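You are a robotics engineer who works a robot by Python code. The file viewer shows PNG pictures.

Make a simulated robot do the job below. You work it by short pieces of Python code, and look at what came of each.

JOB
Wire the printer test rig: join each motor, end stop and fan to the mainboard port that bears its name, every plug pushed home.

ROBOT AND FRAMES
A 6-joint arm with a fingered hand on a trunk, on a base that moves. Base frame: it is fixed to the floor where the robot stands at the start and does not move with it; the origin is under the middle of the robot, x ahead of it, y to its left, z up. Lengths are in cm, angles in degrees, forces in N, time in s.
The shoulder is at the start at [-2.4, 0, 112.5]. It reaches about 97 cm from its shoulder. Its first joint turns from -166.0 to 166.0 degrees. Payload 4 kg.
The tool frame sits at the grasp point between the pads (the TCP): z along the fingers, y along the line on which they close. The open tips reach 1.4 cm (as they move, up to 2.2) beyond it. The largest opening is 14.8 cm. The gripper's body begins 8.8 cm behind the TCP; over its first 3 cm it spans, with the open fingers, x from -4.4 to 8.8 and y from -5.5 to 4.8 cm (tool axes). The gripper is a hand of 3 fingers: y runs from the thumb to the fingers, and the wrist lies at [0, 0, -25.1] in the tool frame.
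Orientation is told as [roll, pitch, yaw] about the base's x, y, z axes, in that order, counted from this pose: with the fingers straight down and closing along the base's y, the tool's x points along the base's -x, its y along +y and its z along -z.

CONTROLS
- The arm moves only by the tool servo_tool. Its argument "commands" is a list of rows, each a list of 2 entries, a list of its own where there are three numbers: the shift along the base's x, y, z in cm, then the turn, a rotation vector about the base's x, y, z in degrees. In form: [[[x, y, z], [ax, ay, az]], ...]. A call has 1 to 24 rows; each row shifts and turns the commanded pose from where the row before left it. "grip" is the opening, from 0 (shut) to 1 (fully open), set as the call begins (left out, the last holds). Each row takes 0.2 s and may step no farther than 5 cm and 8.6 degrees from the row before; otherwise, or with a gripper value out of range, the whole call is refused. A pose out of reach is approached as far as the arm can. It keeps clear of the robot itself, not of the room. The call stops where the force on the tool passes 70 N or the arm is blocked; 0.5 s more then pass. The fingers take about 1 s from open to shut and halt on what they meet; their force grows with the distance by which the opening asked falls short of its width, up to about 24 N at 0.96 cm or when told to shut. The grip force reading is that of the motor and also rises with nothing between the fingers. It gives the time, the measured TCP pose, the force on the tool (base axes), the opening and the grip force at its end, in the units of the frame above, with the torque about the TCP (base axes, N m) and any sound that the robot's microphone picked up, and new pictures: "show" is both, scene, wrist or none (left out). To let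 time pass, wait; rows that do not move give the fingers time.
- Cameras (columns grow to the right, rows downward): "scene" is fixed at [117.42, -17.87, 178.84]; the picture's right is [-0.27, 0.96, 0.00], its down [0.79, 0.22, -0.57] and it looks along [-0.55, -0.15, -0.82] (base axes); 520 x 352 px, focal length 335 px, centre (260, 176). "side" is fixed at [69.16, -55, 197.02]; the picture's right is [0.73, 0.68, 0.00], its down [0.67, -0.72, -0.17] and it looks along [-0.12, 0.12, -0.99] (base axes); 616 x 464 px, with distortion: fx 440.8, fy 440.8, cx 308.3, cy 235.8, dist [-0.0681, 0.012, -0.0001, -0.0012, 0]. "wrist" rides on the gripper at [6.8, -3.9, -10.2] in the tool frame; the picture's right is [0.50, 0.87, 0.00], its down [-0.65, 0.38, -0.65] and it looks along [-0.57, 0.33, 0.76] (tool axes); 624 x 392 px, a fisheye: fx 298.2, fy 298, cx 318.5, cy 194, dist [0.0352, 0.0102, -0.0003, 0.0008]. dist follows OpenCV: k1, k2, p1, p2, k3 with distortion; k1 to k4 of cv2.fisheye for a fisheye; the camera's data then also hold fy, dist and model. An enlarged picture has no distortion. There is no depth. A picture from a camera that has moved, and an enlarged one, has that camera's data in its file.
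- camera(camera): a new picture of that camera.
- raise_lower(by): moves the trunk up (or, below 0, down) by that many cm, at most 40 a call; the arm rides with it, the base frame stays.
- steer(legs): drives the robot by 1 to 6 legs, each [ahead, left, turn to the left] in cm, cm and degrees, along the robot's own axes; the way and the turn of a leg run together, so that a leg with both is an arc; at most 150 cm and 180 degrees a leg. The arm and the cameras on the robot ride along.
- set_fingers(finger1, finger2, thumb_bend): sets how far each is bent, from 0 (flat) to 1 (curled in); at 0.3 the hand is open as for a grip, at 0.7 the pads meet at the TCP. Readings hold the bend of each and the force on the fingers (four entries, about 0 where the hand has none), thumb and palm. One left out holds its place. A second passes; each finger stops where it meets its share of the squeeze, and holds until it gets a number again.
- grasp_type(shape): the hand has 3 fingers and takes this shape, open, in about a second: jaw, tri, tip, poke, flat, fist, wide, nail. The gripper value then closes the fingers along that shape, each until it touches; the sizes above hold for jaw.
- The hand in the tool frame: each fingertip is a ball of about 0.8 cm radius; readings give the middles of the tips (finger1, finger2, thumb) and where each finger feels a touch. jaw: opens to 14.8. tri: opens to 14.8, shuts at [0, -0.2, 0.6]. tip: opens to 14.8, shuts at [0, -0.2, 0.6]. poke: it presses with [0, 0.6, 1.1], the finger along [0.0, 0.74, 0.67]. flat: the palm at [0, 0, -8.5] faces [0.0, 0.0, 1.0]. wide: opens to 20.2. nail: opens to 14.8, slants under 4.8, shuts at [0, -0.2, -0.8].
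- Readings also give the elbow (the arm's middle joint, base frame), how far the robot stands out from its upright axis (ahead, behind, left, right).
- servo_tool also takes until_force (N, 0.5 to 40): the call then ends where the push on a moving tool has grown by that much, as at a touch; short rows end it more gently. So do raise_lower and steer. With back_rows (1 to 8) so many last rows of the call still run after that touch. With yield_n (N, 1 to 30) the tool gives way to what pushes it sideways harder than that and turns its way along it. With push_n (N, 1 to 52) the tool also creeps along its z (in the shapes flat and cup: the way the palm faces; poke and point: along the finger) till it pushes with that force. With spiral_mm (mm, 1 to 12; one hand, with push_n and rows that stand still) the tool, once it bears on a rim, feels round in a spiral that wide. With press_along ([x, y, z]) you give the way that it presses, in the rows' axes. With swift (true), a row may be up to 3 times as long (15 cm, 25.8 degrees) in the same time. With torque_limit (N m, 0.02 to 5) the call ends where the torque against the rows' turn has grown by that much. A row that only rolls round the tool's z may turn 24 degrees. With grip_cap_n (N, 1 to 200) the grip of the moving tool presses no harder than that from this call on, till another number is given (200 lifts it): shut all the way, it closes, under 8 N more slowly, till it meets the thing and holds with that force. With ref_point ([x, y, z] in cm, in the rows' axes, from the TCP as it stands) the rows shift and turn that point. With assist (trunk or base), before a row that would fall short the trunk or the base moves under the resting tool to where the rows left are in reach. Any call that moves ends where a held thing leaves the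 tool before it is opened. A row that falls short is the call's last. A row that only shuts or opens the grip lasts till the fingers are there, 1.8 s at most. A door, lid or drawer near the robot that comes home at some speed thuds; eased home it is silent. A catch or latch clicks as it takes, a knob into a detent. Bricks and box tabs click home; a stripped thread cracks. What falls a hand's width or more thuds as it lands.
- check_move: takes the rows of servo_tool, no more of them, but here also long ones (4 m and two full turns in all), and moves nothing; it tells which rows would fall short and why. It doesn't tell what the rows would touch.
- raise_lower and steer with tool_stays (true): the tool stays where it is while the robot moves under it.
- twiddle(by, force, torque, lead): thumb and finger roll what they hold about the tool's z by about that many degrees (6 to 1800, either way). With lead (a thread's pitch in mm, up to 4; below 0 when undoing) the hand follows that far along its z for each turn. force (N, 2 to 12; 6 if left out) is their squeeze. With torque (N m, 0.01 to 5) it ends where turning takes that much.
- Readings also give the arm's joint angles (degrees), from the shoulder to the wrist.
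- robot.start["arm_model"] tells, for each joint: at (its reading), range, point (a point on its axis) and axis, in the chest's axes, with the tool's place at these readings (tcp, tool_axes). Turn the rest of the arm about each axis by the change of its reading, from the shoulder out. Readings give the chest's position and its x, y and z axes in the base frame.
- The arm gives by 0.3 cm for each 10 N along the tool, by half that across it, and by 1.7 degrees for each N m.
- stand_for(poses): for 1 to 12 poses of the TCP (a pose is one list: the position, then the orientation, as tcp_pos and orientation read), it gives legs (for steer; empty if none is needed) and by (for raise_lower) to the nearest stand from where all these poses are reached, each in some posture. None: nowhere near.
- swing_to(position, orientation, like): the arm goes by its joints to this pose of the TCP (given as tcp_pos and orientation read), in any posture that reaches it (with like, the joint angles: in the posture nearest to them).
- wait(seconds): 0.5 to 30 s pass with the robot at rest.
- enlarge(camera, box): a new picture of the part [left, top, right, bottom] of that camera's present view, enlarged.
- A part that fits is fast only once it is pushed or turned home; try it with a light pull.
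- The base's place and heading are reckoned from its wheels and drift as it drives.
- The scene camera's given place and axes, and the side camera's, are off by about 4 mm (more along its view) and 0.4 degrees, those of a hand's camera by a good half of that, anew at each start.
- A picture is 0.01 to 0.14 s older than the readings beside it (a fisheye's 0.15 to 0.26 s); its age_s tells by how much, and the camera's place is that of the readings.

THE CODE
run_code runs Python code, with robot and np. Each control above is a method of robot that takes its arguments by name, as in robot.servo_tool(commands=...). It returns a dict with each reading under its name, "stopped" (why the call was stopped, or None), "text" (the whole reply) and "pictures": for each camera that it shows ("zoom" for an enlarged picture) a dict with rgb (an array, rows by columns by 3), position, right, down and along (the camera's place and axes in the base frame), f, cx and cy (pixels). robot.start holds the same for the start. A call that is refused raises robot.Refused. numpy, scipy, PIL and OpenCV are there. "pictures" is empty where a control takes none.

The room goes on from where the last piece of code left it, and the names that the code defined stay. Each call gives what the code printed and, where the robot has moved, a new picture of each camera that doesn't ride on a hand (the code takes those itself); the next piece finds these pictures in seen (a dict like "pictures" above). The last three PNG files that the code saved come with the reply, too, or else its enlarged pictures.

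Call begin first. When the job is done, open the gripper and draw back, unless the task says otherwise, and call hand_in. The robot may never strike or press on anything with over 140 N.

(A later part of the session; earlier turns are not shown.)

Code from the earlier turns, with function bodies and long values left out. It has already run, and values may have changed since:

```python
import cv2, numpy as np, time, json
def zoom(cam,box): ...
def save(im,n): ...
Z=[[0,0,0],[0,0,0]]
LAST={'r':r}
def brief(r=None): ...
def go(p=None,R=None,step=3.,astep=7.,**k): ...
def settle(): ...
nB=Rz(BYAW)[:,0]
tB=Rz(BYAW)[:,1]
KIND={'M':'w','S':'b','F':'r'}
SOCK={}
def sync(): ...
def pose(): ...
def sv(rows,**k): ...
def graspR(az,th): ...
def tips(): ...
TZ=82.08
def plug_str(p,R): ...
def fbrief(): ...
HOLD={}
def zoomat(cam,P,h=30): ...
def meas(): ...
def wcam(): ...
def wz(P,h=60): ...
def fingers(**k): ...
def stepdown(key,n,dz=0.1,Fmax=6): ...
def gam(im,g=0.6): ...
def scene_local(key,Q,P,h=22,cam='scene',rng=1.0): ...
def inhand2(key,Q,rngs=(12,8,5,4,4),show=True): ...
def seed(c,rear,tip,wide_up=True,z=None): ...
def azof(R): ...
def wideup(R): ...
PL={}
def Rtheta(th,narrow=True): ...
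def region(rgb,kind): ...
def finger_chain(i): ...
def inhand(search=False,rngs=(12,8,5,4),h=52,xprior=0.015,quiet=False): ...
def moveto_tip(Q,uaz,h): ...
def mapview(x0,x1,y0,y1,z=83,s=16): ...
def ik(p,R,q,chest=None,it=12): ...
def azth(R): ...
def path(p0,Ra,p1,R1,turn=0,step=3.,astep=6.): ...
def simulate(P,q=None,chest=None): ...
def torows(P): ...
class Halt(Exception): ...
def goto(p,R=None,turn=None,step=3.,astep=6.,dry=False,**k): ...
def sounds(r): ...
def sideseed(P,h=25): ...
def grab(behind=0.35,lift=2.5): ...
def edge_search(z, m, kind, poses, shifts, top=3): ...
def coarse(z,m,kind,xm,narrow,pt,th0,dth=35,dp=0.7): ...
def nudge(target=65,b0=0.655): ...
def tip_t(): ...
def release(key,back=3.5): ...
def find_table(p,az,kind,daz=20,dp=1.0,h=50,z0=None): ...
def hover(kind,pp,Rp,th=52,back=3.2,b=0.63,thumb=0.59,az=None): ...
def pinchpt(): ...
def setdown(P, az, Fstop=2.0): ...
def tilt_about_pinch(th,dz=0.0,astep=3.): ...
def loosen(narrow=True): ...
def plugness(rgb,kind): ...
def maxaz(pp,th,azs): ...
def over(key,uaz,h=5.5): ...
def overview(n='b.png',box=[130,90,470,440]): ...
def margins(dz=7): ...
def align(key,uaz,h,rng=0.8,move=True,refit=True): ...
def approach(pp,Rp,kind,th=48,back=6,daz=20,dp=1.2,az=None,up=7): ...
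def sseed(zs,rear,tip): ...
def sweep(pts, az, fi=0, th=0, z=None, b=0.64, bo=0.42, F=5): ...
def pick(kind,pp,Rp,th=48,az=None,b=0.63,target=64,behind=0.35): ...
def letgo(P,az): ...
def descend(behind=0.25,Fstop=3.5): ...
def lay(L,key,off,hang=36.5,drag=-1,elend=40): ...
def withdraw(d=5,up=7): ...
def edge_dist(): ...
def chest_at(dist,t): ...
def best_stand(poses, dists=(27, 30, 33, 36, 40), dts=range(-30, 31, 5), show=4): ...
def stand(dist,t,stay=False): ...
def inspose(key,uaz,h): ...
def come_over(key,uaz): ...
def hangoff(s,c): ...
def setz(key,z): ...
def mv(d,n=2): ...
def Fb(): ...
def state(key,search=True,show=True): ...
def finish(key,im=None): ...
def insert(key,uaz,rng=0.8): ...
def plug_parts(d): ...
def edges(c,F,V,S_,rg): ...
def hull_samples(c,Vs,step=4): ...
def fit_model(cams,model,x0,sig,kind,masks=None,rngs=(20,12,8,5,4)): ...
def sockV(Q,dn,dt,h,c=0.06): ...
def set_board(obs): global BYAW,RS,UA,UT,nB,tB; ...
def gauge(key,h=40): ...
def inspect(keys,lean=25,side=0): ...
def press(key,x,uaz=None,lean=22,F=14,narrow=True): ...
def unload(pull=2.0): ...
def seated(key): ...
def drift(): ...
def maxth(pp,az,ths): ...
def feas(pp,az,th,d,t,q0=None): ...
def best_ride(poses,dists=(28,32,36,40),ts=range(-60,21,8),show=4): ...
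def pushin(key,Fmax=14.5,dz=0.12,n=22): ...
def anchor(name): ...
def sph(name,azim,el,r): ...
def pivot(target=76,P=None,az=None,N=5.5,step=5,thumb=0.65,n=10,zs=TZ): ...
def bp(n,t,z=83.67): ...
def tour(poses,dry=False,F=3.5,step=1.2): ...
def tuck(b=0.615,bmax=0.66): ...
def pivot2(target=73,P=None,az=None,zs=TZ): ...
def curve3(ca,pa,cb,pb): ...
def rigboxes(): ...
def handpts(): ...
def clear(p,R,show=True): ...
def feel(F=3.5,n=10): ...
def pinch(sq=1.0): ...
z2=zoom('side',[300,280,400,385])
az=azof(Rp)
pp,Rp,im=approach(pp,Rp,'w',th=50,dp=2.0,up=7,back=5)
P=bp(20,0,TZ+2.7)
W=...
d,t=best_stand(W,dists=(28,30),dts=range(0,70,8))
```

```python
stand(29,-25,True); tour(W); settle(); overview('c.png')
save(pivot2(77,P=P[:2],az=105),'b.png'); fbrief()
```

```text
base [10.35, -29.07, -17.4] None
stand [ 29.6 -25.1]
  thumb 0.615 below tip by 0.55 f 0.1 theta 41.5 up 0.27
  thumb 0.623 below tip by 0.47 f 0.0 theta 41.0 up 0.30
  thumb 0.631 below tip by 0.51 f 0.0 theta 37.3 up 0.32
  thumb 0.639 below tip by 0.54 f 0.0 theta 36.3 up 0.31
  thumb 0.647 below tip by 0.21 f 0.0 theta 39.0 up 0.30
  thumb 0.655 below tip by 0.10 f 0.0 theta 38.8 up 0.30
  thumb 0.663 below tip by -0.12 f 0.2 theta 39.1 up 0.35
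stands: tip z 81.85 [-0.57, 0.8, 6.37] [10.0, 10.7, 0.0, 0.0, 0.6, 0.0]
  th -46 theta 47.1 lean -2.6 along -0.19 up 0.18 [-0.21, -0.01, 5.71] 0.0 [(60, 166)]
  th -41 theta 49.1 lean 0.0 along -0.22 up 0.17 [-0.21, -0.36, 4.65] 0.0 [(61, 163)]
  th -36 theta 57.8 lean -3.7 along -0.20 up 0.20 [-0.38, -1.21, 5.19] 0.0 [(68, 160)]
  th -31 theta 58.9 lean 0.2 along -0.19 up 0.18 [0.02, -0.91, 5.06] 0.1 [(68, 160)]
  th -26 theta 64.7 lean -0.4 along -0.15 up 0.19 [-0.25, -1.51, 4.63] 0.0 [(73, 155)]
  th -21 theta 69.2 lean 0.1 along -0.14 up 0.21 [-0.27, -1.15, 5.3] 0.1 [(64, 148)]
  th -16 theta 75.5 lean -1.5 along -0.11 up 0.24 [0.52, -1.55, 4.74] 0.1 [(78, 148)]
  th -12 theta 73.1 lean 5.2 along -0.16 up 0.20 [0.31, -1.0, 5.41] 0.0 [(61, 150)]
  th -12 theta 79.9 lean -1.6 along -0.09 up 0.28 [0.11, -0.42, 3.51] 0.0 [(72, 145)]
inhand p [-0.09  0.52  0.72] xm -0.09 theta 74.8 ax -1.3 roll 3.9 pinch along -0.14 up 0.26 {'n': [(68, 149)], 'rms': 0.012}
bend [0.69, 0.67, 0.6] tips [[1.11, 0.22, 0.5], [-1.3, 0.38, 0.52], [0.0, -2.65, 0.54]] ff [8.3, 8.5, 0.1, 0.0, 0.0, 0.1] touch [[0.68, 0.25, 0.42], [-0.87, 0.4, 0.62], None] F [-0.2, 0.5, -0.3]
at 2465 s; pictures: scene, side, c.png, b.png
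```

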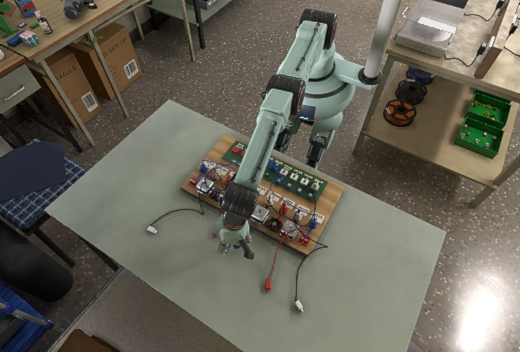

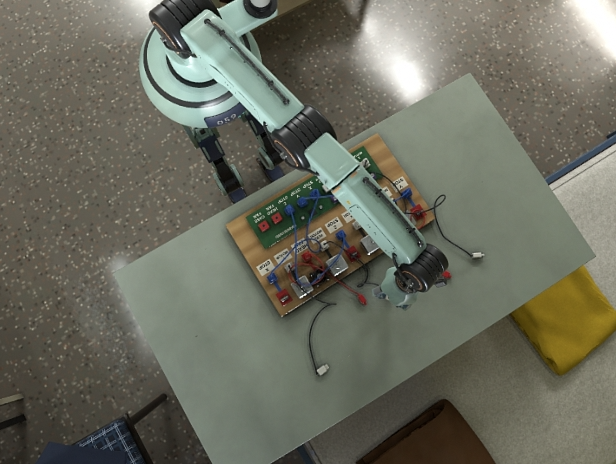

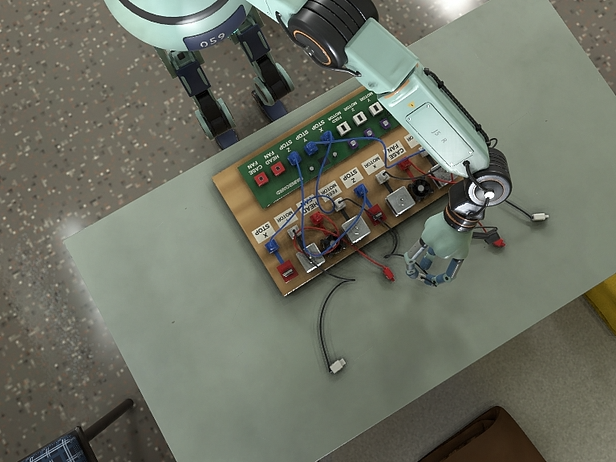

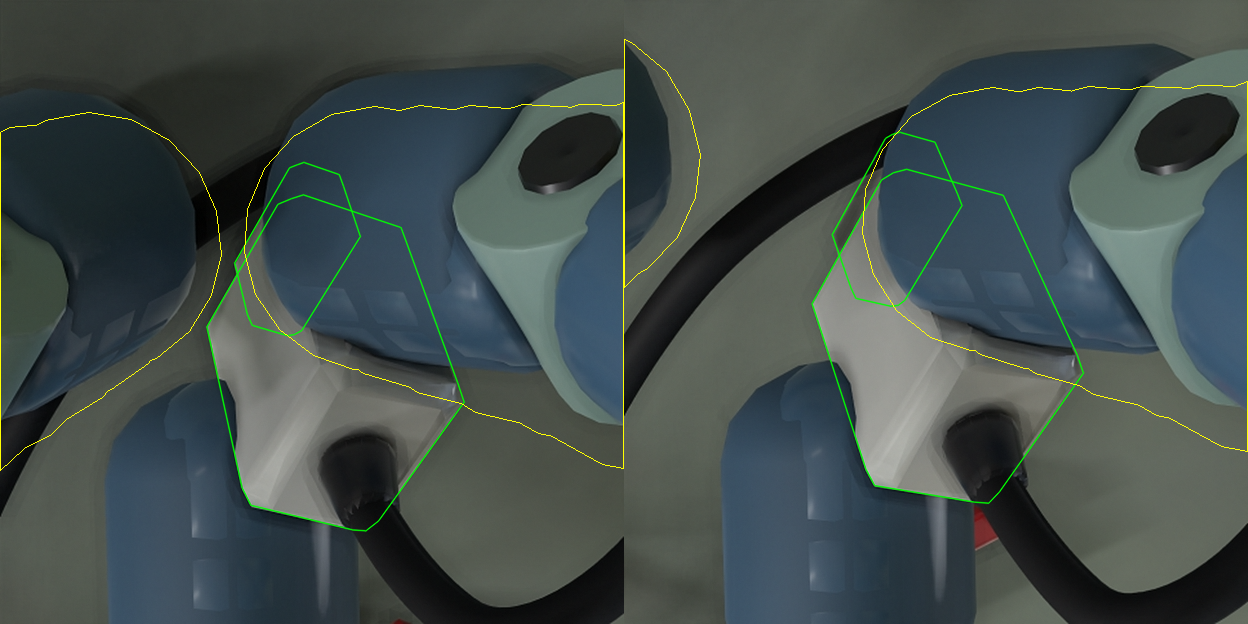

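```python
w0=wcam()['rgb']
goto(pose()[0]+[-2,0,8],step=1,until_force=4); settle(); sv([Z]); im=inhand(True); fbrief()
save(np.vstack([w0,wcam()['rgb']]),'a.png'); save(im,'b.png'); save(zoomat('scene',pose()[0],35)['rgb'],'c.png')
```

```text
inhand p [-0.1   0.52  0.73] xm -0.10 theta 74.8 ax -1.9 roll 3.4 pinch along -0.15 up 0.27 {'n': [(84, 149)], 'rms': 0.01}
bend [0.69, 0.67, 0.6] tips [[1.11, 0.22, 0.5], [-1.3, 0.38, 0.52], [0.0, -2.65, 0.54]] ff [8.4, 8.4, 0.0, 0.1, 0.0, 0.1] touch [[0.65, 0.3, 0.48], [-0.94, 0.41, 0.49], None] F [-0.5, -0.4, 0.6]
at 2470 s; pictures: scene, side, a.png, b.png, c.png
```

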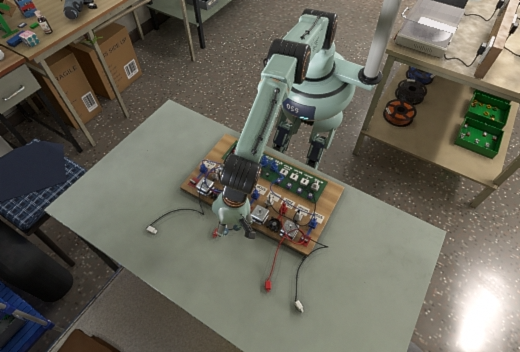

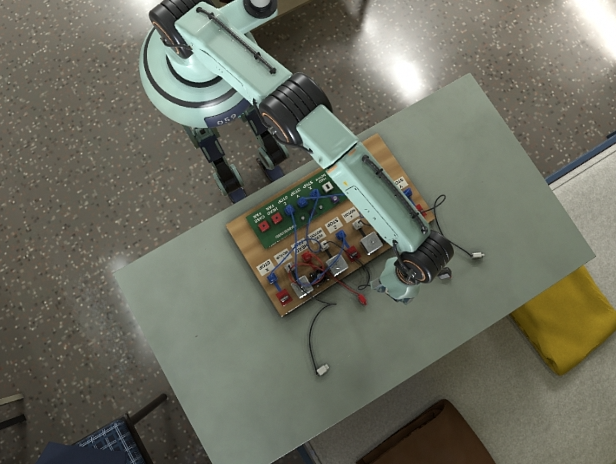

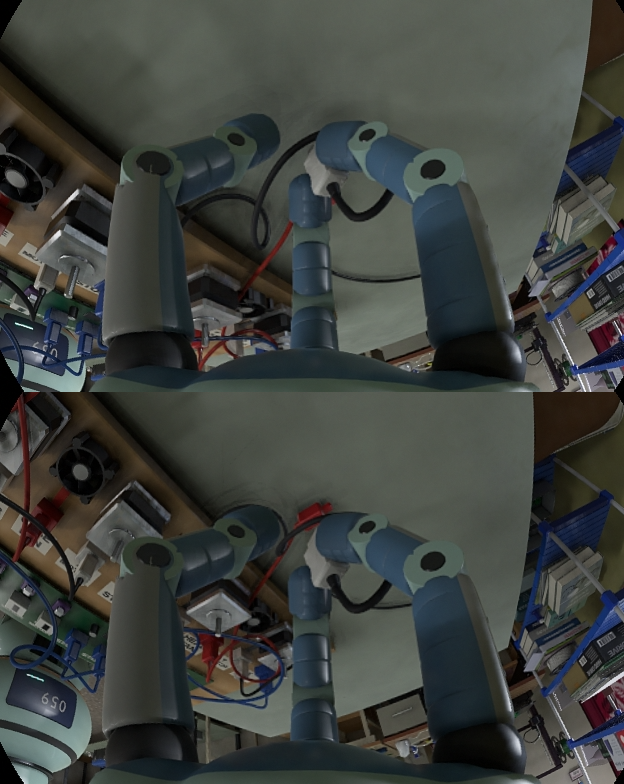

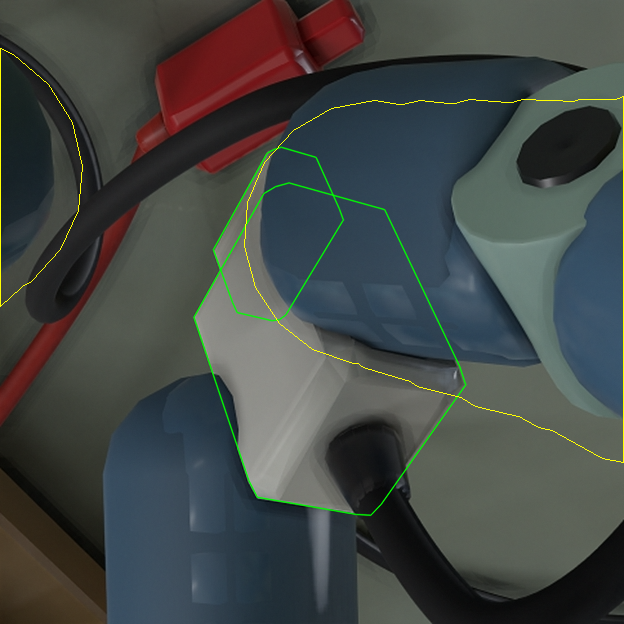

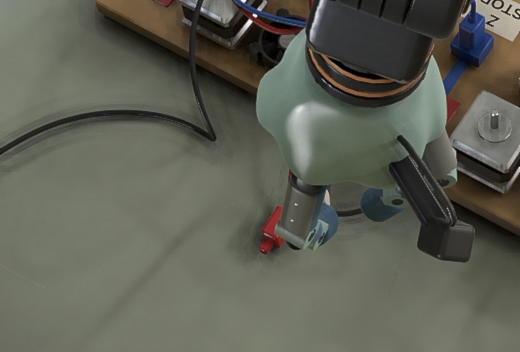

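```python
fingers(finger1=1,finger2=1); fbrief()
W=[(sph('FM',0,50,26),graspR(100,-15)),(sph('FM',30,78,29),graspR(90,-15))]
tour(W,dry=True); tour(W,F=3); settle(); im=inhand(True)
save(np.hstack([wcam()['rgb'],cv2.resize(im,(392,392))]),'a.png'); save(zoomat('scene',SOCK['dFM']+[0,0,12],55)['rgb'],'c.png')
```

```text
bend [0.7, 0.68, 0.6] tips [[1.09, -0.13, 0.39], [-1.25, 0.13, 0.41], [0.0, -2.65, 0.54]] ff [9.7, 9.8, 0.0, 0.0, 0.0, 0.0] touch [[0.69, 0.03, 0.43], [-0.86, 0.19, 0.44], None] F [-0.5, -0.4, -0.1]
[ 78. -43. 108.] [-11.  51.   0.  31. -16.  86.  74.] 29 4 0.002
[ 66. -39. 116.] [-14.  25.   0.  66. -17.  81.  89.] 33 12 0.001
inhand p [-0.17  0.29  0.62] xm -0.17 theta 71.4 ax -2.4 roll 9.2 pinch along -0.12 up 0.24 {'n': [(78, 148)], 'rms': 0.016}
at 2483 s; pictures: scene, side, a.png, c.png
```

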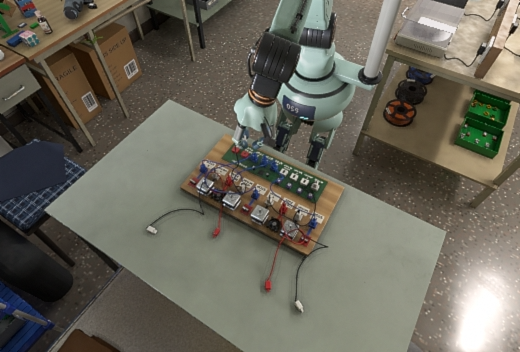

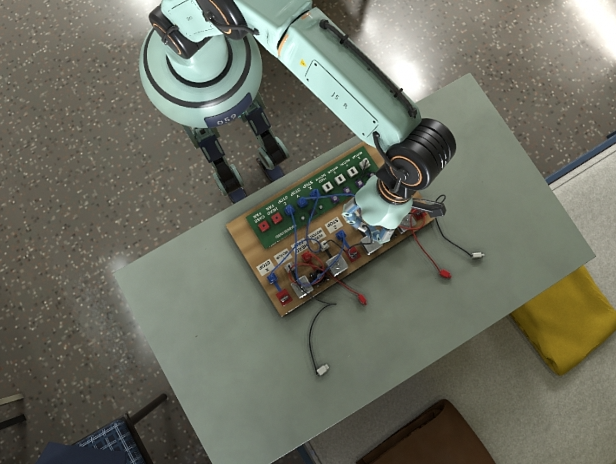

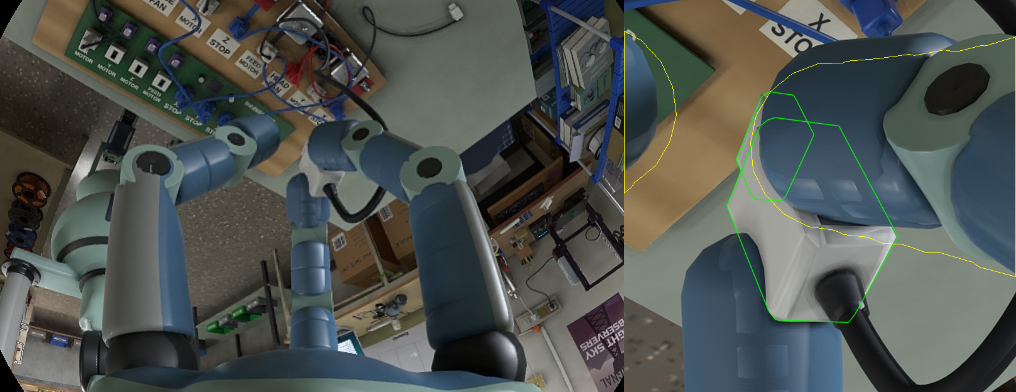

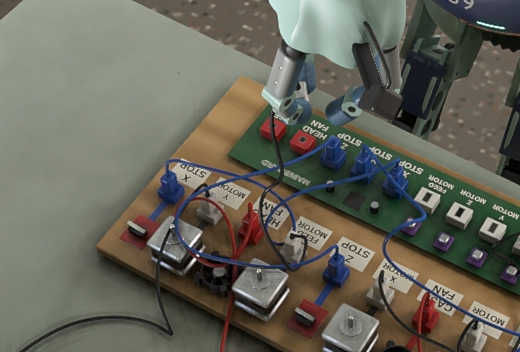

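```python
W=[(sph('FM',10,50,27),graspR(90,0)),(bp(19,8,96),graspR(70,35))]
tour(W,dry=True); tour(W,F=3); settle(); inhand(True)
L=bp(19,10); clear(np.array([L[0],L[1],83.4]),graspR(60,45))
pp=letgo(L[:2],60); save(wcam()['rgb'],'c.png')
```

```text
[ 78. -39. 109.] [ -9.  62.   0.   8.  -1. 103.  81.] 6 20 0.106
[ 83. -35.  96.] [-1. 80.  0. -3. 35. 92. 96.] -5 14 0.123
[ 78. -39. 109.] [ -9.  62.   0.   8.  -1. 103.  81.] 6 20 0.106
Traceback (most recent call last):
  File "code187", line 2, in <module>
    tour(W,dry=True); tour(W,F=3); settle(); inhand(True)
                      ~~~~^^^^^^^
  File "code146", line 29, in tour
    if not dry and (m<2 or e>0.01): raise Halt('tour')
                                    ^^^^^^^^^^^^^^^^^^
Halt: tour
at 2483 s; pictures: none, as the robot has not moved
```

```python
for n_ in (15,17,19):
    for a_ in (30,45,60,75):
        L=bp(n_,9,TZ+0.6); R=graspR(a_,55); c=min(clear(L-R@[0,0.62,0.58],R,False),clear(L-R@[0,0.8,0.6]-R[:,2]*3.2,R,False))
        q,m,j,e=simulate(path(*pose(),bp(10,6,104),graspR(a_,30))+path(bp(10,6,104),graspR(a_,30),L+[0,0,5],graspR(a_,45))+path(L+[0,0,5],graspR(a_,45),L,R))
        print(n_,a_,c,q.round(0),round(m),round(e,3))
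```

```text
15 30 -1.2 [ -2.  56.   0.  87. 111.  39.  33.] 32 0.002
15 45 -1.2 [ 1. 60.  0. 76. 86. 48. 46.] 33 0.002
15 60 -0.7 [ 3. 67.  0. 59. 69. 61. 55.] 33 0.0
15 75 -0.7 [ 3. 81.  0. 27. 56. 79. 65.] 25 0.001
17 30 -1.1 [ -2.  58.   0.  82. 107.  38.  38.] 32 0.002
17 45 -0.7 [ 1. 63.  0. 69. 83. 48. 51.] 33 0.002
17 60 -0.2 [ 3. 71.  0. 50. 66. 62. 60.] 33 0.0
17 75 0.9 [ 3. 76.  0. 37. 56. 76. 61.] 19 0.045
19 30 0.1 [ -1.  60.   0.  77. 102.  37.  44.] 32 0.002
19 45 0.9 [ 1. 66.  0. 63. 80. 48. 56.] 33 0.002
19 60 1.7 [ 3. 76.  0. 39. 64. 65. 66.] 33 0.0
19 75 2.9 [ 3. 87.  0. 14. 54. 83. 72.] 12 0.171
at 2483 s; pictures: none, as the robot has not moved
```

```python
L=bp(20,9)
W=[(bp(10,6,106),graspR(55,30)),(np.array([L[0],L[1],92]),graspR(52,45))]
tour(W,dry=True); tour(W,F=3); settle(); inhand(True)
pp=letgo(L[:2],52); w=wcam(); save(w['rgb'],'c.png'); z=wz(pp,110); save(z['rgb'],'b.png')
```

```text
[ 74. -35. 106.] [-2. 33.  0. 73. 33. 60. 94.] 33 6 0.0
[ 84. -35.  92.] [-0. 59.  0. 52. 53. 56. 81.] 50 6 0.0
inhand p [-0.18  0.33  0.67] xm -0.18 theta 70.4 ax -1.6 roll 7.7 pinch along -0.15 up 0.30 {'n': [(66, 147)], 'rms': 0.017}
let go from 0.8 cm [0.0, 0.7, 0.0, 0.0, 0.1, 0.1]
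at 2507 s; pictures: scene, side, c.png, b.png
```

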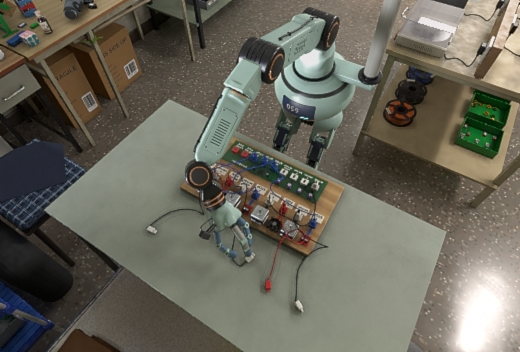

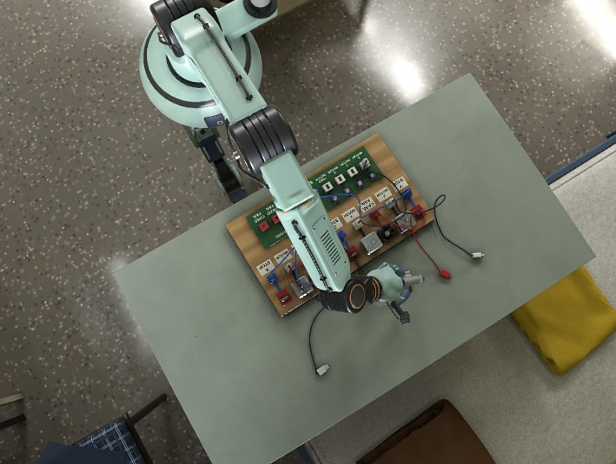

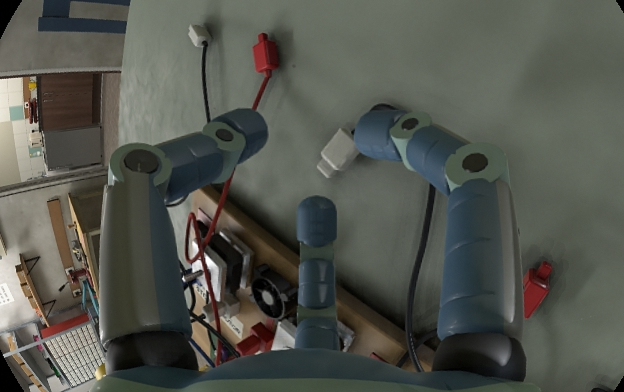

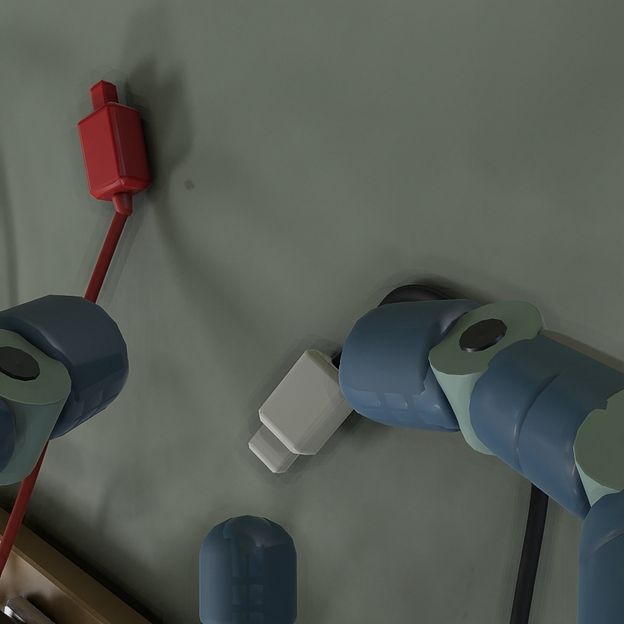

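```python
goto(pose()[0]+[-4,0,10],step=1.2,until_force=4); goto(pose()[0]+[-12,-6,10],graspR(60,20),step=2,until_force=4); settle()
zs=zoom('side',[340,240,460,330]); save(zs['rgb'],'a.png'); zc=zoom('scene',[205,215,295,295]); save(zc['rgb'],'b.png')
```

```text
at 2519 s; pictures: scene, side, a.png, b.png
```

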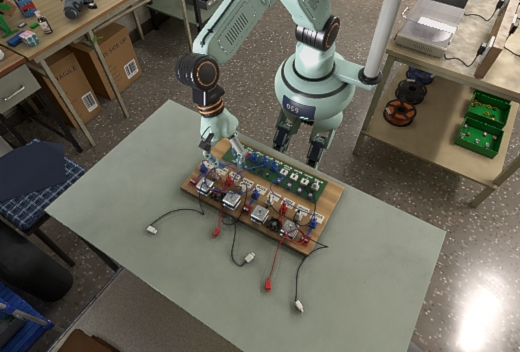

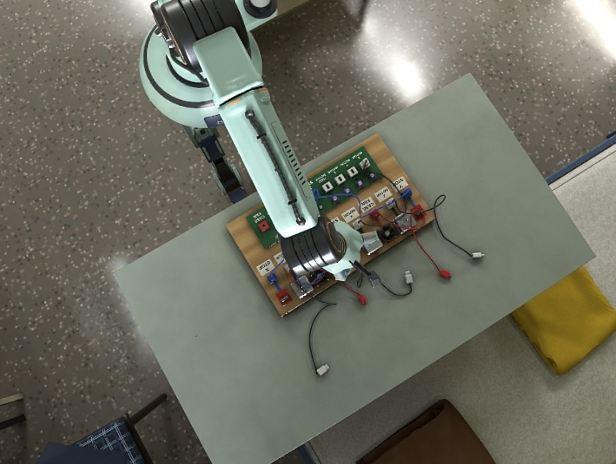

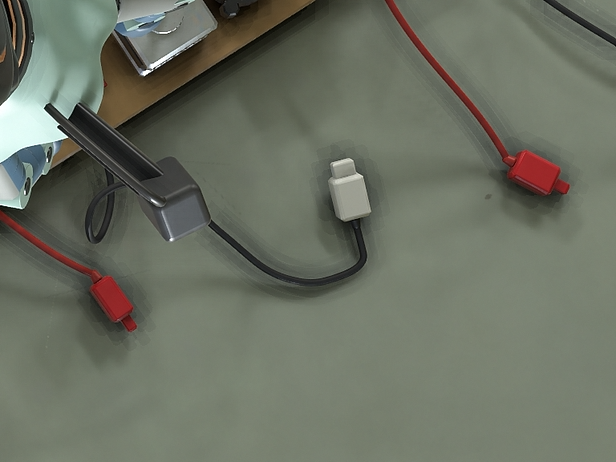

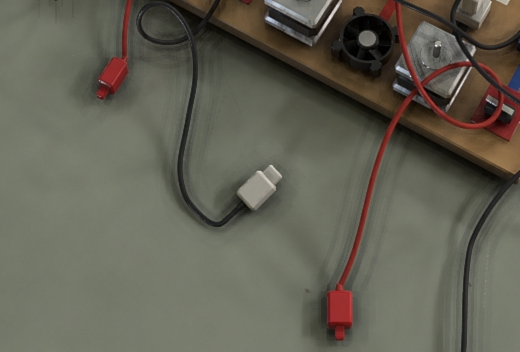

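```python
def pinch(sq=1.0):
    nar=wideup(PL['R']); b0=0.66 if nar else 0.642
    fingers(finger1=b0,finger2=b0)
    if nar:
        low=tips()[:2,2].mean(); d=np.clip(low-(PL['p'][2]+0.03),0,0.35); r=sv([[[0,0,-d],[0,0,0]],Z,Z])
    else: fingers(finger1=0.65,finger2=0.65); feel(6.0,12)
    print('before squeeze',tips()[:2,2],LAST['r']['mean force'])
    fingers(finger1=0.74,finger2=0.74); p,R=meas(); m0=pinchpt()
    pt=R.T@(PL['p']-p); Rt=Rtheta(PL['th'],nar)
    fingers(finger1=sq,finger2=sq); m1=pinchpt()
    pt=pt+m1-m0; pt[0]=m1[0]; HOLD.update(kind=PL['kind'],p=pt,R=Rt)
    if min(LAST['r']['finger forces'][:2])<6: fbrief(); raise Halt('weak pinch')
pp,Rp=sseed(zs,(101,279),(133,328)); az=azof(Rp); q=pp-SOCK['dZS']; print(q@nB,q@tB,KIND)
for th in (15,20,25,30,35): R=graspR(az,th); print(th,clear(pp-R@[0,0.62,0.58],R,False),clear(pp-R@[0,0.8,0.6]-R[:,2]*3.2,R,False))
L=bp(26,-9,TZ+0.8)
d,t=best_ride([(pp+[-4,0,16],graspR(az,25)),(pp,graspR(az,25)),(L,graspR(-30,35)),(L,graspR(-30,55))],dists=(28,),ts=(-62,-56,-50,-44,-38))
```

```text
p [ 77.54 -45.47  82.88] az -14.3 el -0.0 roll 0.0
16.849272337169303 -3.253988741218275 {'M': 'w', 'S': 'b', 'F': 'r'}
15 3.6 4.7
20 2.8 4.0
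25 1.9 3.3
30 1.1 2.4
35 0.2 1.4
Traceback (most recent call last):
  File "code191", line 16, in <module>
    d,t=best_ride([(pp+[-4,0,16],graspR(az,25)),(pp,graspR(az,25)),(L,graspR(-30,35)),(L,graspR(-30,55))],dists=(28,),ts=(-62,-56,-50,-44,-38))
        ~~~~~~~~~^^^^^^^^^^^^^^^^^^^^^^^^^^^^^^^^^^^^^^^^^^^^^^^^^^^^^^^^^^^^^^^^^^^^^^^^^^^^^^^^^^^^^^^^^^^^^^^^^^^^^^^^^^^^^^^^^^^^^^^^^^^^^^
  File "code143", line 16, in best_ride
    return out[0][1:3]
           ~~~^^^
IndexError: list index out of range
at 2519 s; pictures: none, as the robot has not moved
```

```python
def tryride(poses,**k):
    try: return best_ride(poses,**k)
    except IndexError: print('none')
tryride([(bp(0,-3,110),graspR(-60,0)),(pp+[-4,0,16],graspR(az,25)),(pp,graspR(az,25))],dists=(28,),ts=(-62,-56,-50,-44,-38))
tryride([(pp+[-4,0,16],graspR(az,25)),(pp,graspR(az,25))],dists=(28,),ts=(-5,3,10,17))
tryride([(bp(0,-3,110),graspR(-60,0)),(pp+[-4,0,16],graspR(az,25)),(pp,graspR(az,25)),(L,graspR(-30,40)),(L,graspR(-30,55))],dists=(28,),ts=(-56,-50,-44,-38))
```

```text
(np.float64(45.3), 28, -50, 25, 11, [-28.0, 39.0, 0.0, 75.0, -22.0, 38.0, -142.0], [-26.0, 59.0, 0.0, 63.0, -25.0, 30.0, -138.0])
(np.float64(44.8), 28, -44, 24, 11, [-22.0, 35.0, 0.0, 81.0, -19.0, 34.0, -148.0], [-21.0, 55.0, 0.0, 71.0, -24.0, 25.0, -143.0])
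(np.float64(44.4), 28, -56, 25, 11, [-32.0, 44.0, 0.0, 66.0, -23.0, 44.0, -138.0], [-31.0, 64.0, 0.0, 52.0, -25.0, 37.0, -136.0])
(np.float64(42.6), 28, -62, 24, 11, [-37.0, 50.0, 0.0, 53.0, -23.0, 51.0, -136.0], [-35.0, 73.0, 0.0, 33.0, -23.0, 48.0, -137.0])
(np.float64(45.1), 28, 3, 35, 10, [22.0, 58.0, 0.0, 65.0, 27.0, 30.0, 135.0], [22.0, 58.0, 0.0, 65.0, 27.0, 30.0, 135.0])
(np.float64(44.5), 28, 10, 39, 10, [27.0, 63.0, 0.0, 53.0, 26.0, 37.0, 132.0], [27.0, 63.0, 0.0, 53.0, 26.0, 37.0, 132.0])
(np.float64(43.8), 28, 17, 29, 10, [32.0, 74.0, 0.0, 31.0, 24.0, 50.0, 133.0], [32.0, 74.0, 0.0, 31.0, 24.0, 50.0, 133.0])
(np.float64(43.6), 28, -5, 27, 12, [15.0, 53.0, 0.0, 74.0, 25.0, 23.0, 141.0], [15.0, 53.0, 0.0, 74.0, 25.0, 23.0, 141.0])
(np.float64(42.8), 28, -50, 25, 24, [-28.0, 39.0, 0.0, 75.0, -22.0, 38.0, -142.0], [-25.0, 68.0, 0.0, 59.0, -96.0, 32.0, -62.0])
(np.float64(42.5), 28, -56, 25, 20, [-32.0, 44.0, 0.0, 66.0, -23.0, 44.0, -138.0], [-30.0, 73.0, 0.0, 48.0, -84.0, 36.0, -73.0])
(np.float64(41.2), 28, -44, 24, 29, [-22.0, 35.0, 0.0, 81.0, -19.0, 34.0, -148.0], [-20.0, 64.0, 0.0, 67.0, -108.0, 30.0, -52.0])
(np.float64(28.3), 28, -38, 16, 36, [-16.0, 32.0, 0.0, 86.0, -15.0, 31.0, -156.0], [-15.0, 62.0, 0.0, 73.0, -120.0, 27.0, -43.0])
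at 2519 s; pictures: none, as the robot has not moved
```

```python
goto(pose()[0]+[0,0,4],step=2); stand(28.5,-50)
goto(bp(0,-3,112),graspR(-60,0),step=2.5); goto(pp+[-4,0,18],graspR(az,22))
pp,Rp,im=approach(pp,Rp,'r',th=22,dp=2.0,up=7,back=6); save(im,'a.png'); save(wcam()['rgb'],'b.png')
```

```text
base [4.96, -53.15, -17.6] None
stand [ 28.2 -49.7]
t 2538.5 p [75.35, -44.94, 88.56] o [-22.1, -0.1, 76.0] F [-0.3, 0.2, -0.1] T [0.0, -0.01, -0.02] w 3.69 ff 0.1 q [-26.5, 52.0, 0.0, 66.2, -20.0, 35.9, -143.4]   []
found p [ 76.85 -46.97  82.79] az -14.1 el -0.1 roll -0.1 {'n': [(162, 174)], 'rms': 0.005}
at 2539 s; pictures: scene, side, a.png, b.png
```

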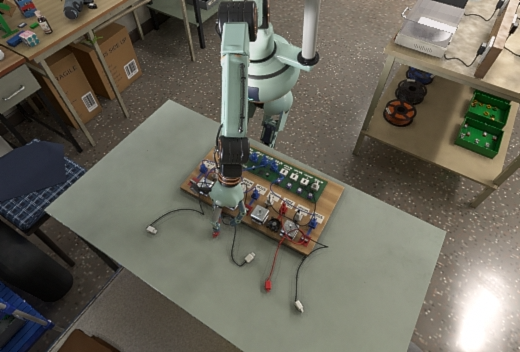

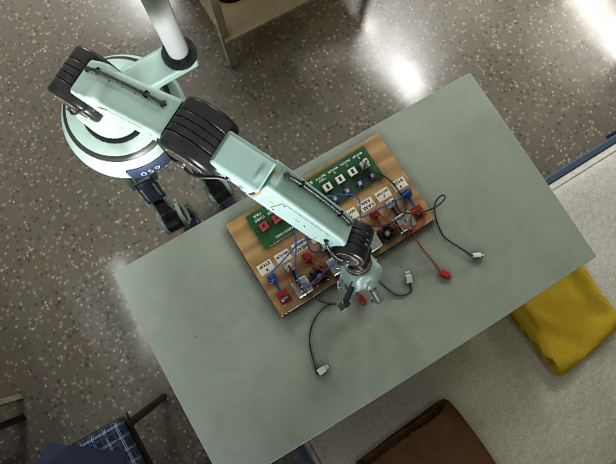

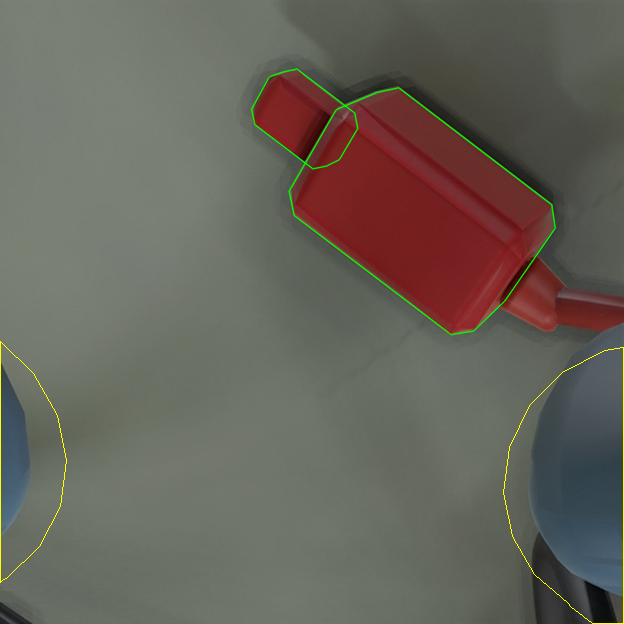

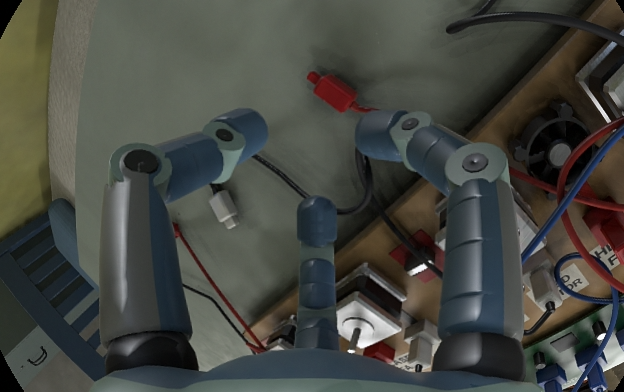

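```python
pick('r',pp,Rp,th=22,target=0); fingers(thumb_bend=0.56)
L=bp(26,-5,TZ+3.0); R=graspR(-18,30); goto(L-R@HOLD['p'],R,step=0.6,until_force=3); settle(); brief()
save(zoom('scene',[180,165,260,245])['rgb'],'b.png'); save(zoom('side',[275,235,355,305])['rgb'],'c.png')
```

```text
plug p [ 76.84 -46.96  82.79] az -13.6 el -0.9 roll 0.4 {'n': [(127, 168)], 'rms': 0.008}
down: tips z [83.04 82.98] F [-0.15, -0.2, 0.47] touch None 
before squeeze [82.93 82.92] [-0.99, 0.09, 3.38]
inhand p [-0.03 -0.4   0.68] xm -0.01 theta 18.8 ax -0.3 roll -0.5 pinch along -0.61 up 0.09 {'n': [(100, 170)], 'rms': 0.009}
inhand p [-0.03 -0.4   0.68] xm -0.01 theta 19.2 ax -0.6 roll -0.5 pinch along -0.61 up 0.09 {'n': [(100, 170)], 'rms': 0.01}
bend [0.7, 0.7, 0.59] tips [[1.08, 0.16, 0.4], [-1.13, 0.14, 0.4], [-0.05, -2.83, 0.62]] ff [9.5, 9.5, 0.0, 0.1, 0.1, 0.0] touch [[0.58, 0.12, 0.42], [-0.53, 0.11, 0.42], None] F [-0.3, -0.5, 0.8]
t 2555.1 p [85.09, -49.55, 85.44] o [-29.9, -0.3, 71.9] F [-0.1, -0.4, 0.0] T [-0.02, 0.02, -0.03] w 2.14 ff 9.8 q [-23.0, 71.1, 0.0, 33.3, -21.0, 42.2, -144.9]   []
at 2555 s; pictures: scene, side, a.png, b.png, c.png
```

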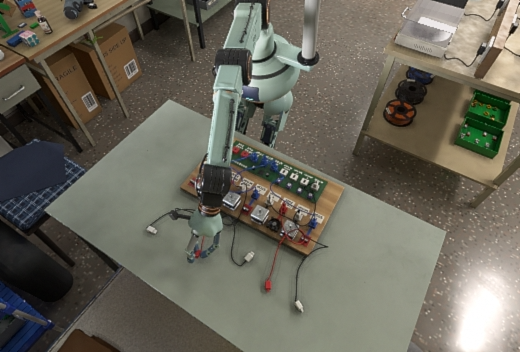

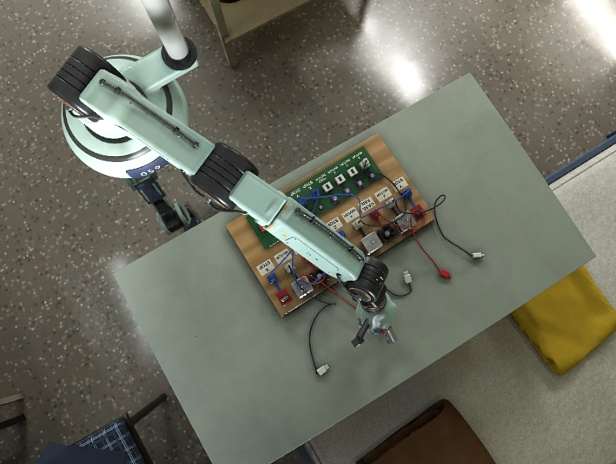

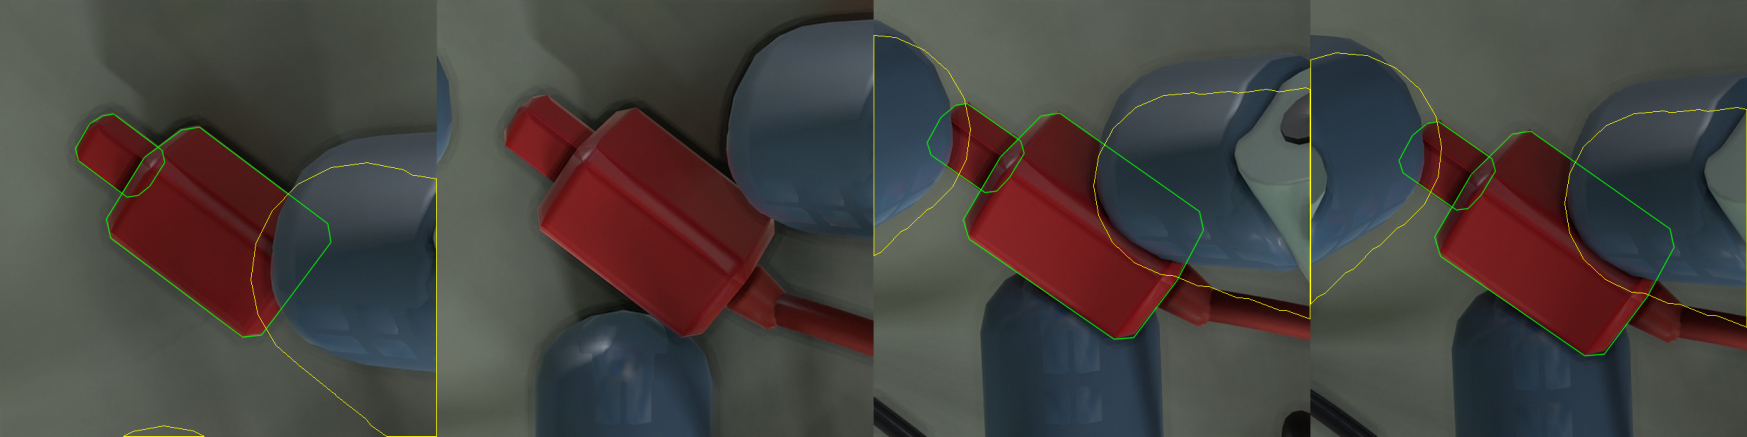

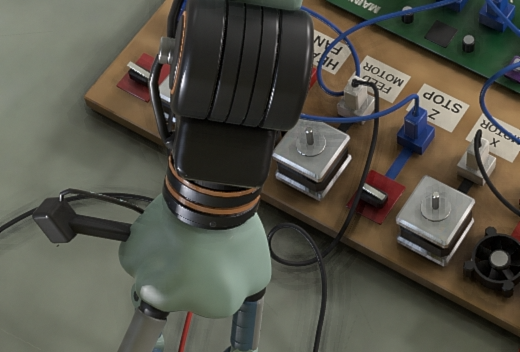

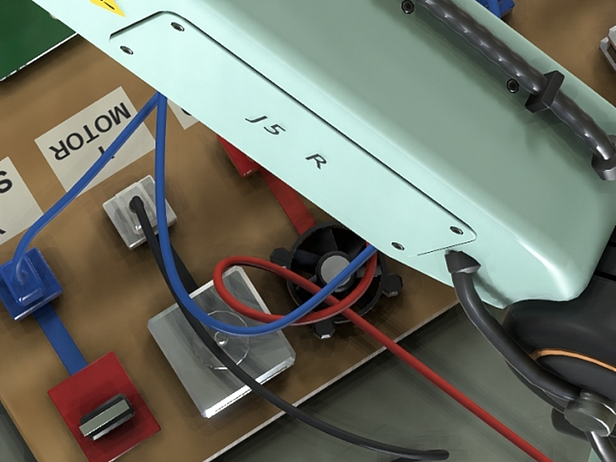

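```python
R=graspR(-22,30); hh=0.8
print(goto(np.array([L[0],L[1],TZ+1])-graspR(-22,HOLD['theta'])@HOLD['p'],graspR(-22,HOLD['theta']),dry=True))
pp=letgo(L[:2],-22)
pp,Rp,im=find_table(pp,-20,'r',daz=30,dp=1.2); save(im,'b.png'); save(wcam()['rgb'],'c.png')
```

```text
Traceback (most recent call last):
  File "code195", line 2, in <module>
    print(goto(np.array([L[0],L[1],TZ+1])-graspR(-22,HOLD['theta'])@HOLD['p'],graspR(-22,HOLD['theta']),dry=True))
          ~~~~^^^^^^^^^^^^^^^^^^^^^^^^^^^^^^^^^^^^^^^^^^^^^^^^^^^^^^^^^^^^^^^^^^^^^^^^^^^^^^^^^^^^^^^^^^^^^^^^^^^
  File "code50", line 38, in goto
    else: raise Halt('no path %s'%info)
          ^^^^^^^^^^^^^^^^^^^^^^^^^^^^^
Halt: no path [(0, [-22.0, 88.0, 0.0, -3.0, -11.0, 70.0, -152.0], -5, 36, np.float64(0.118)), (1, [-22.0, 94.0, 0.0, -15.0, -10.0, 76.0, -514.0], -342, 32, np.float64(0.674))]
at 2555 s; pictures: none, as the robot has not moved
```

```python
def letgo(P,az,th=None):
    narrow=abs(HOLD['R'][0,1])>abs(HOLD['R'][0,2]); hh=0.8 if narrow else 0.6; th=min(HOLD['theta'],45) if th is None else th
    R=graspR(az,th); tg=np.array([P[0],P[1],TZ+hh])-R@HOLD['p']
    low=min((tg+R@np.array(t))[2] for t in LAST['r']['fingertips'][:2]); extra=max(0.15,TZ+1.0+0.8*np.sin(np.radians(th))-low)
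    goto(tg+[0,0,3],R,step=1.5,astep=5,until_force=4); goto(tg+[0,0,extra],R,step=0.7,until_force=4); settle()
    b=0.615 if narrow else 0.6
    fingers(finger1=b,finger2=b); fingers(finger1=b,finger2=b); print('let go from %.1f cm'%extra,LAST['r']['finger forces'])
    for d in ([0,0,1.0],-R[:,2]*2,-R[:,2]*2): 
        r=go(pose()[0]+d,step=1)
    fingers(finger1=0.59,finger2=0.59,thumb_bend=0.575); settle()
    return np.array([P[0],P[1],TZ+hh])
L=bp(25.5,-5.5)
pp=letgo(L[:2],-22,th=29)
pp,Rp,im=find_table(pp,-20,'r',daz=30,dp=1.2); save(im,'b.png'); save(wcam()['rgb'],'c.png')
```

```text
let go from 0.6 cm [0.5, 1.3, 0.1, 0.1, 0.0, 0.0]
STOPPED stopped in row 1: the held thing left the tool; the commanded pose is now the measured one
found p [ 83.98 -51.3   82.83] az -50.0 el 0.0 roll 0.0 {'n': [(0, 180)], 'rms': 0.0}
at 2564 s; pictures: scene, side, b.png, c.png
```

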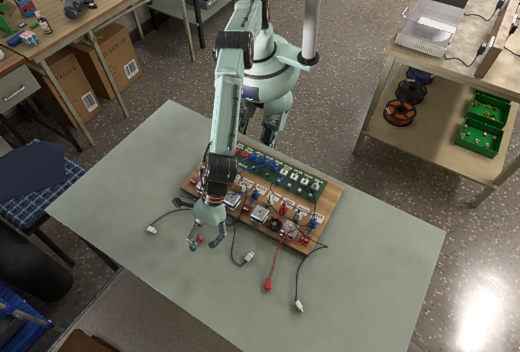

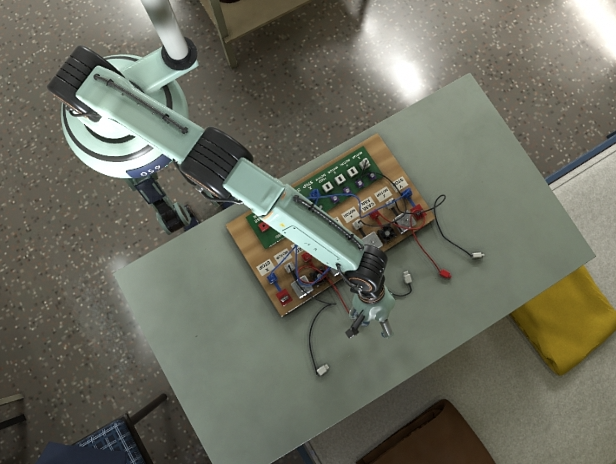

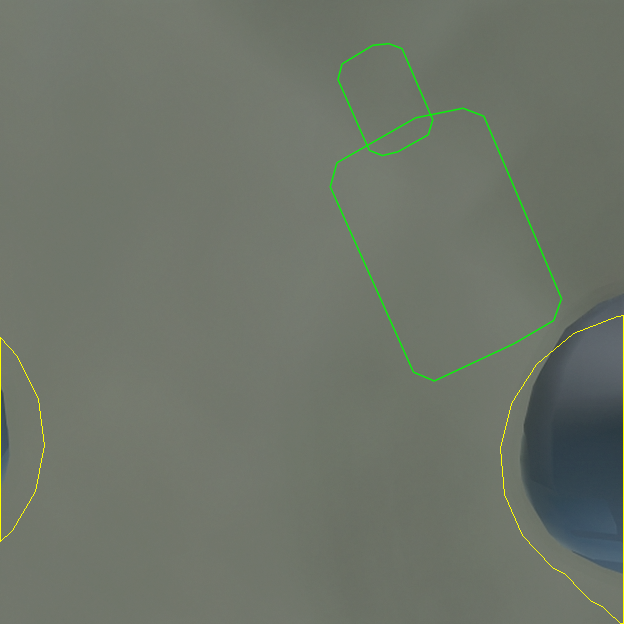

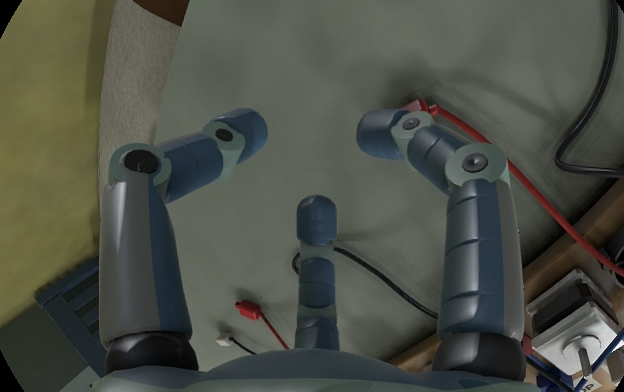

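```python
sync(); goto(pose()[0]+[-5,1,9],step=1.2,until_force=4); settle()
w=wcam(); save(w['rgb'],'c.png'); z=wz(np.array([81,-51,82.8]),80); save(z['rgb'],'b.png')
```

```text
at 2570 s; pictures: scene, side, c.png, b.png
```

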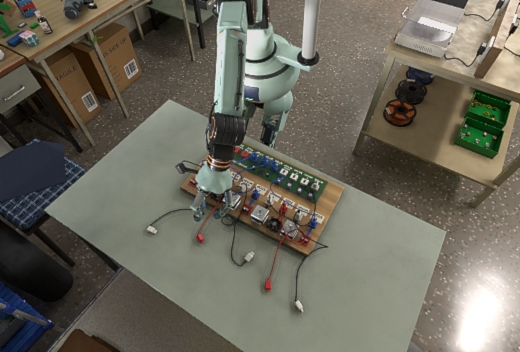

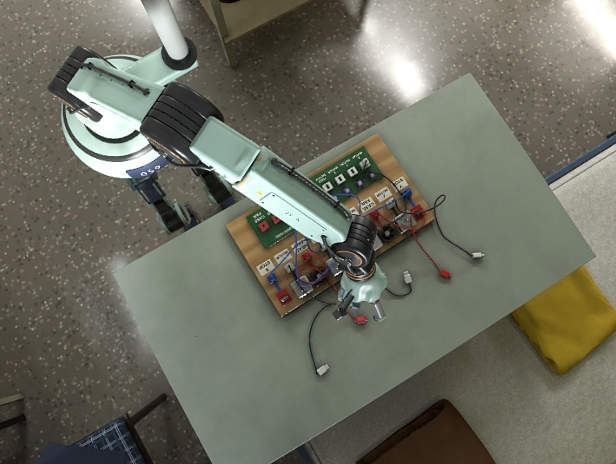

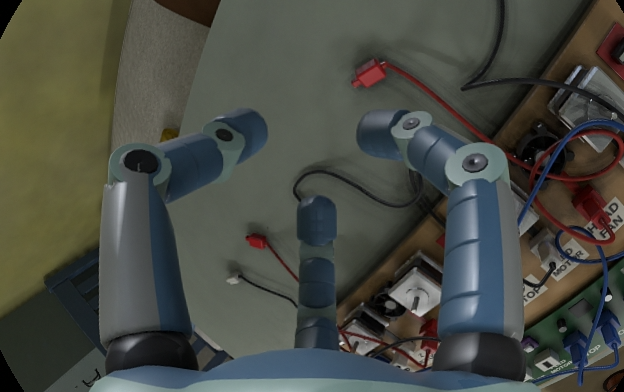

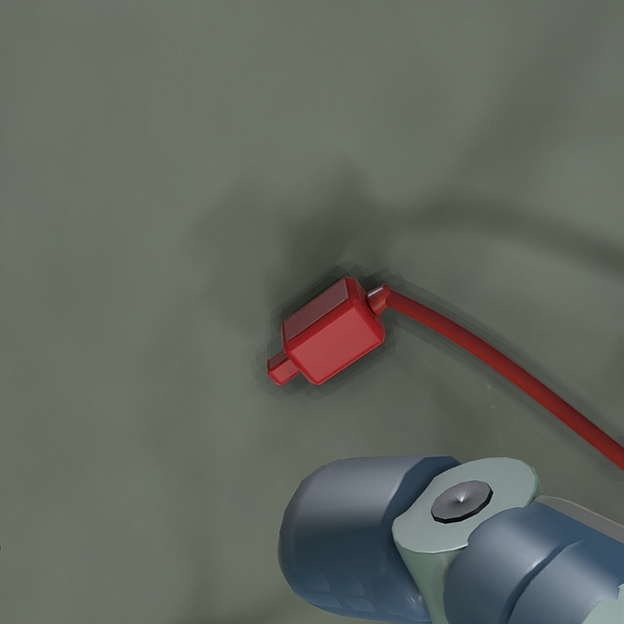

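```python
pp,Rp=seed(z,(372,302),(273,374),wide_up=False); pp,Rp,im=find_table(pp,azof(Rp),'r',daz=15,dp=0.8,h=30); az=azof(Rp); q=pp-SOCK['dZS']; print(q@nB,q@tB)
for th in (45,50,55): R=graspR(az,th); print(th,clear(pp-R@[0,0.62,0.58],R,False),clear(pp-R@[0,0.8,0.6]-R[:,2]*3.2,R,False))
W=[(bp(2,-8,112),graspR(-120,0)),(bp(2,-8,112),graspR(130,0)),(bp(10,-10,106),graspR(az,35)),(pp+[-2,-2,10],graspR(az,42)),(pp,graspR(az,52))]
d,t=best_ride(W,dists=(28.3,),ts=(-50,-44,-38,-32))
```

```text
found p [ 79.97 -51.4   82.91] az 46.4 el -0.7 roll 52.8 {'n': [(184, 194)], 'rms': 0.01}
20.882817184842313 -8.242603278813654
45 3.2 3.9
50 3.0 3.3
55 2.9 2.7
(np.float64(47.6), 28.3, -50, 33, 12, [-26.0, 30.0, 0.0, 65.0, -3.0, 79.0, 59.0], [-6.0, 67.0, 0.0, 58.0, 75.0, 43.0, 65.0])
(np.float64(47.6), 28.3, -49.7, 33, 12, [-26.0, 29.0, 0.0, 65.0, -3.0, 78.0, 59.0], [-6.0, 67.0, 0.0, 58.0, 75.0, 43.0, 65.0])
(np.float64(47.2), 28.3, -44, 34, 11, [-20.0, 25.0, 0.0, 71.0, -3.0, 76.0, 53.0], [-1.0, 66.0, 0.0, 59.0, 73.0, 47.0, 63.0])
(np.float64(46.6), 28.3, -38, 35, 11, [-14.0, 23.0, 0.0, 76.0, -2.0, 74.0, 47.0], [4.0, 67.0, 0.0, 58.0, 71.0, 51.0, 62.0])
at 2570 s; pictures: 3493_zoom.png
```

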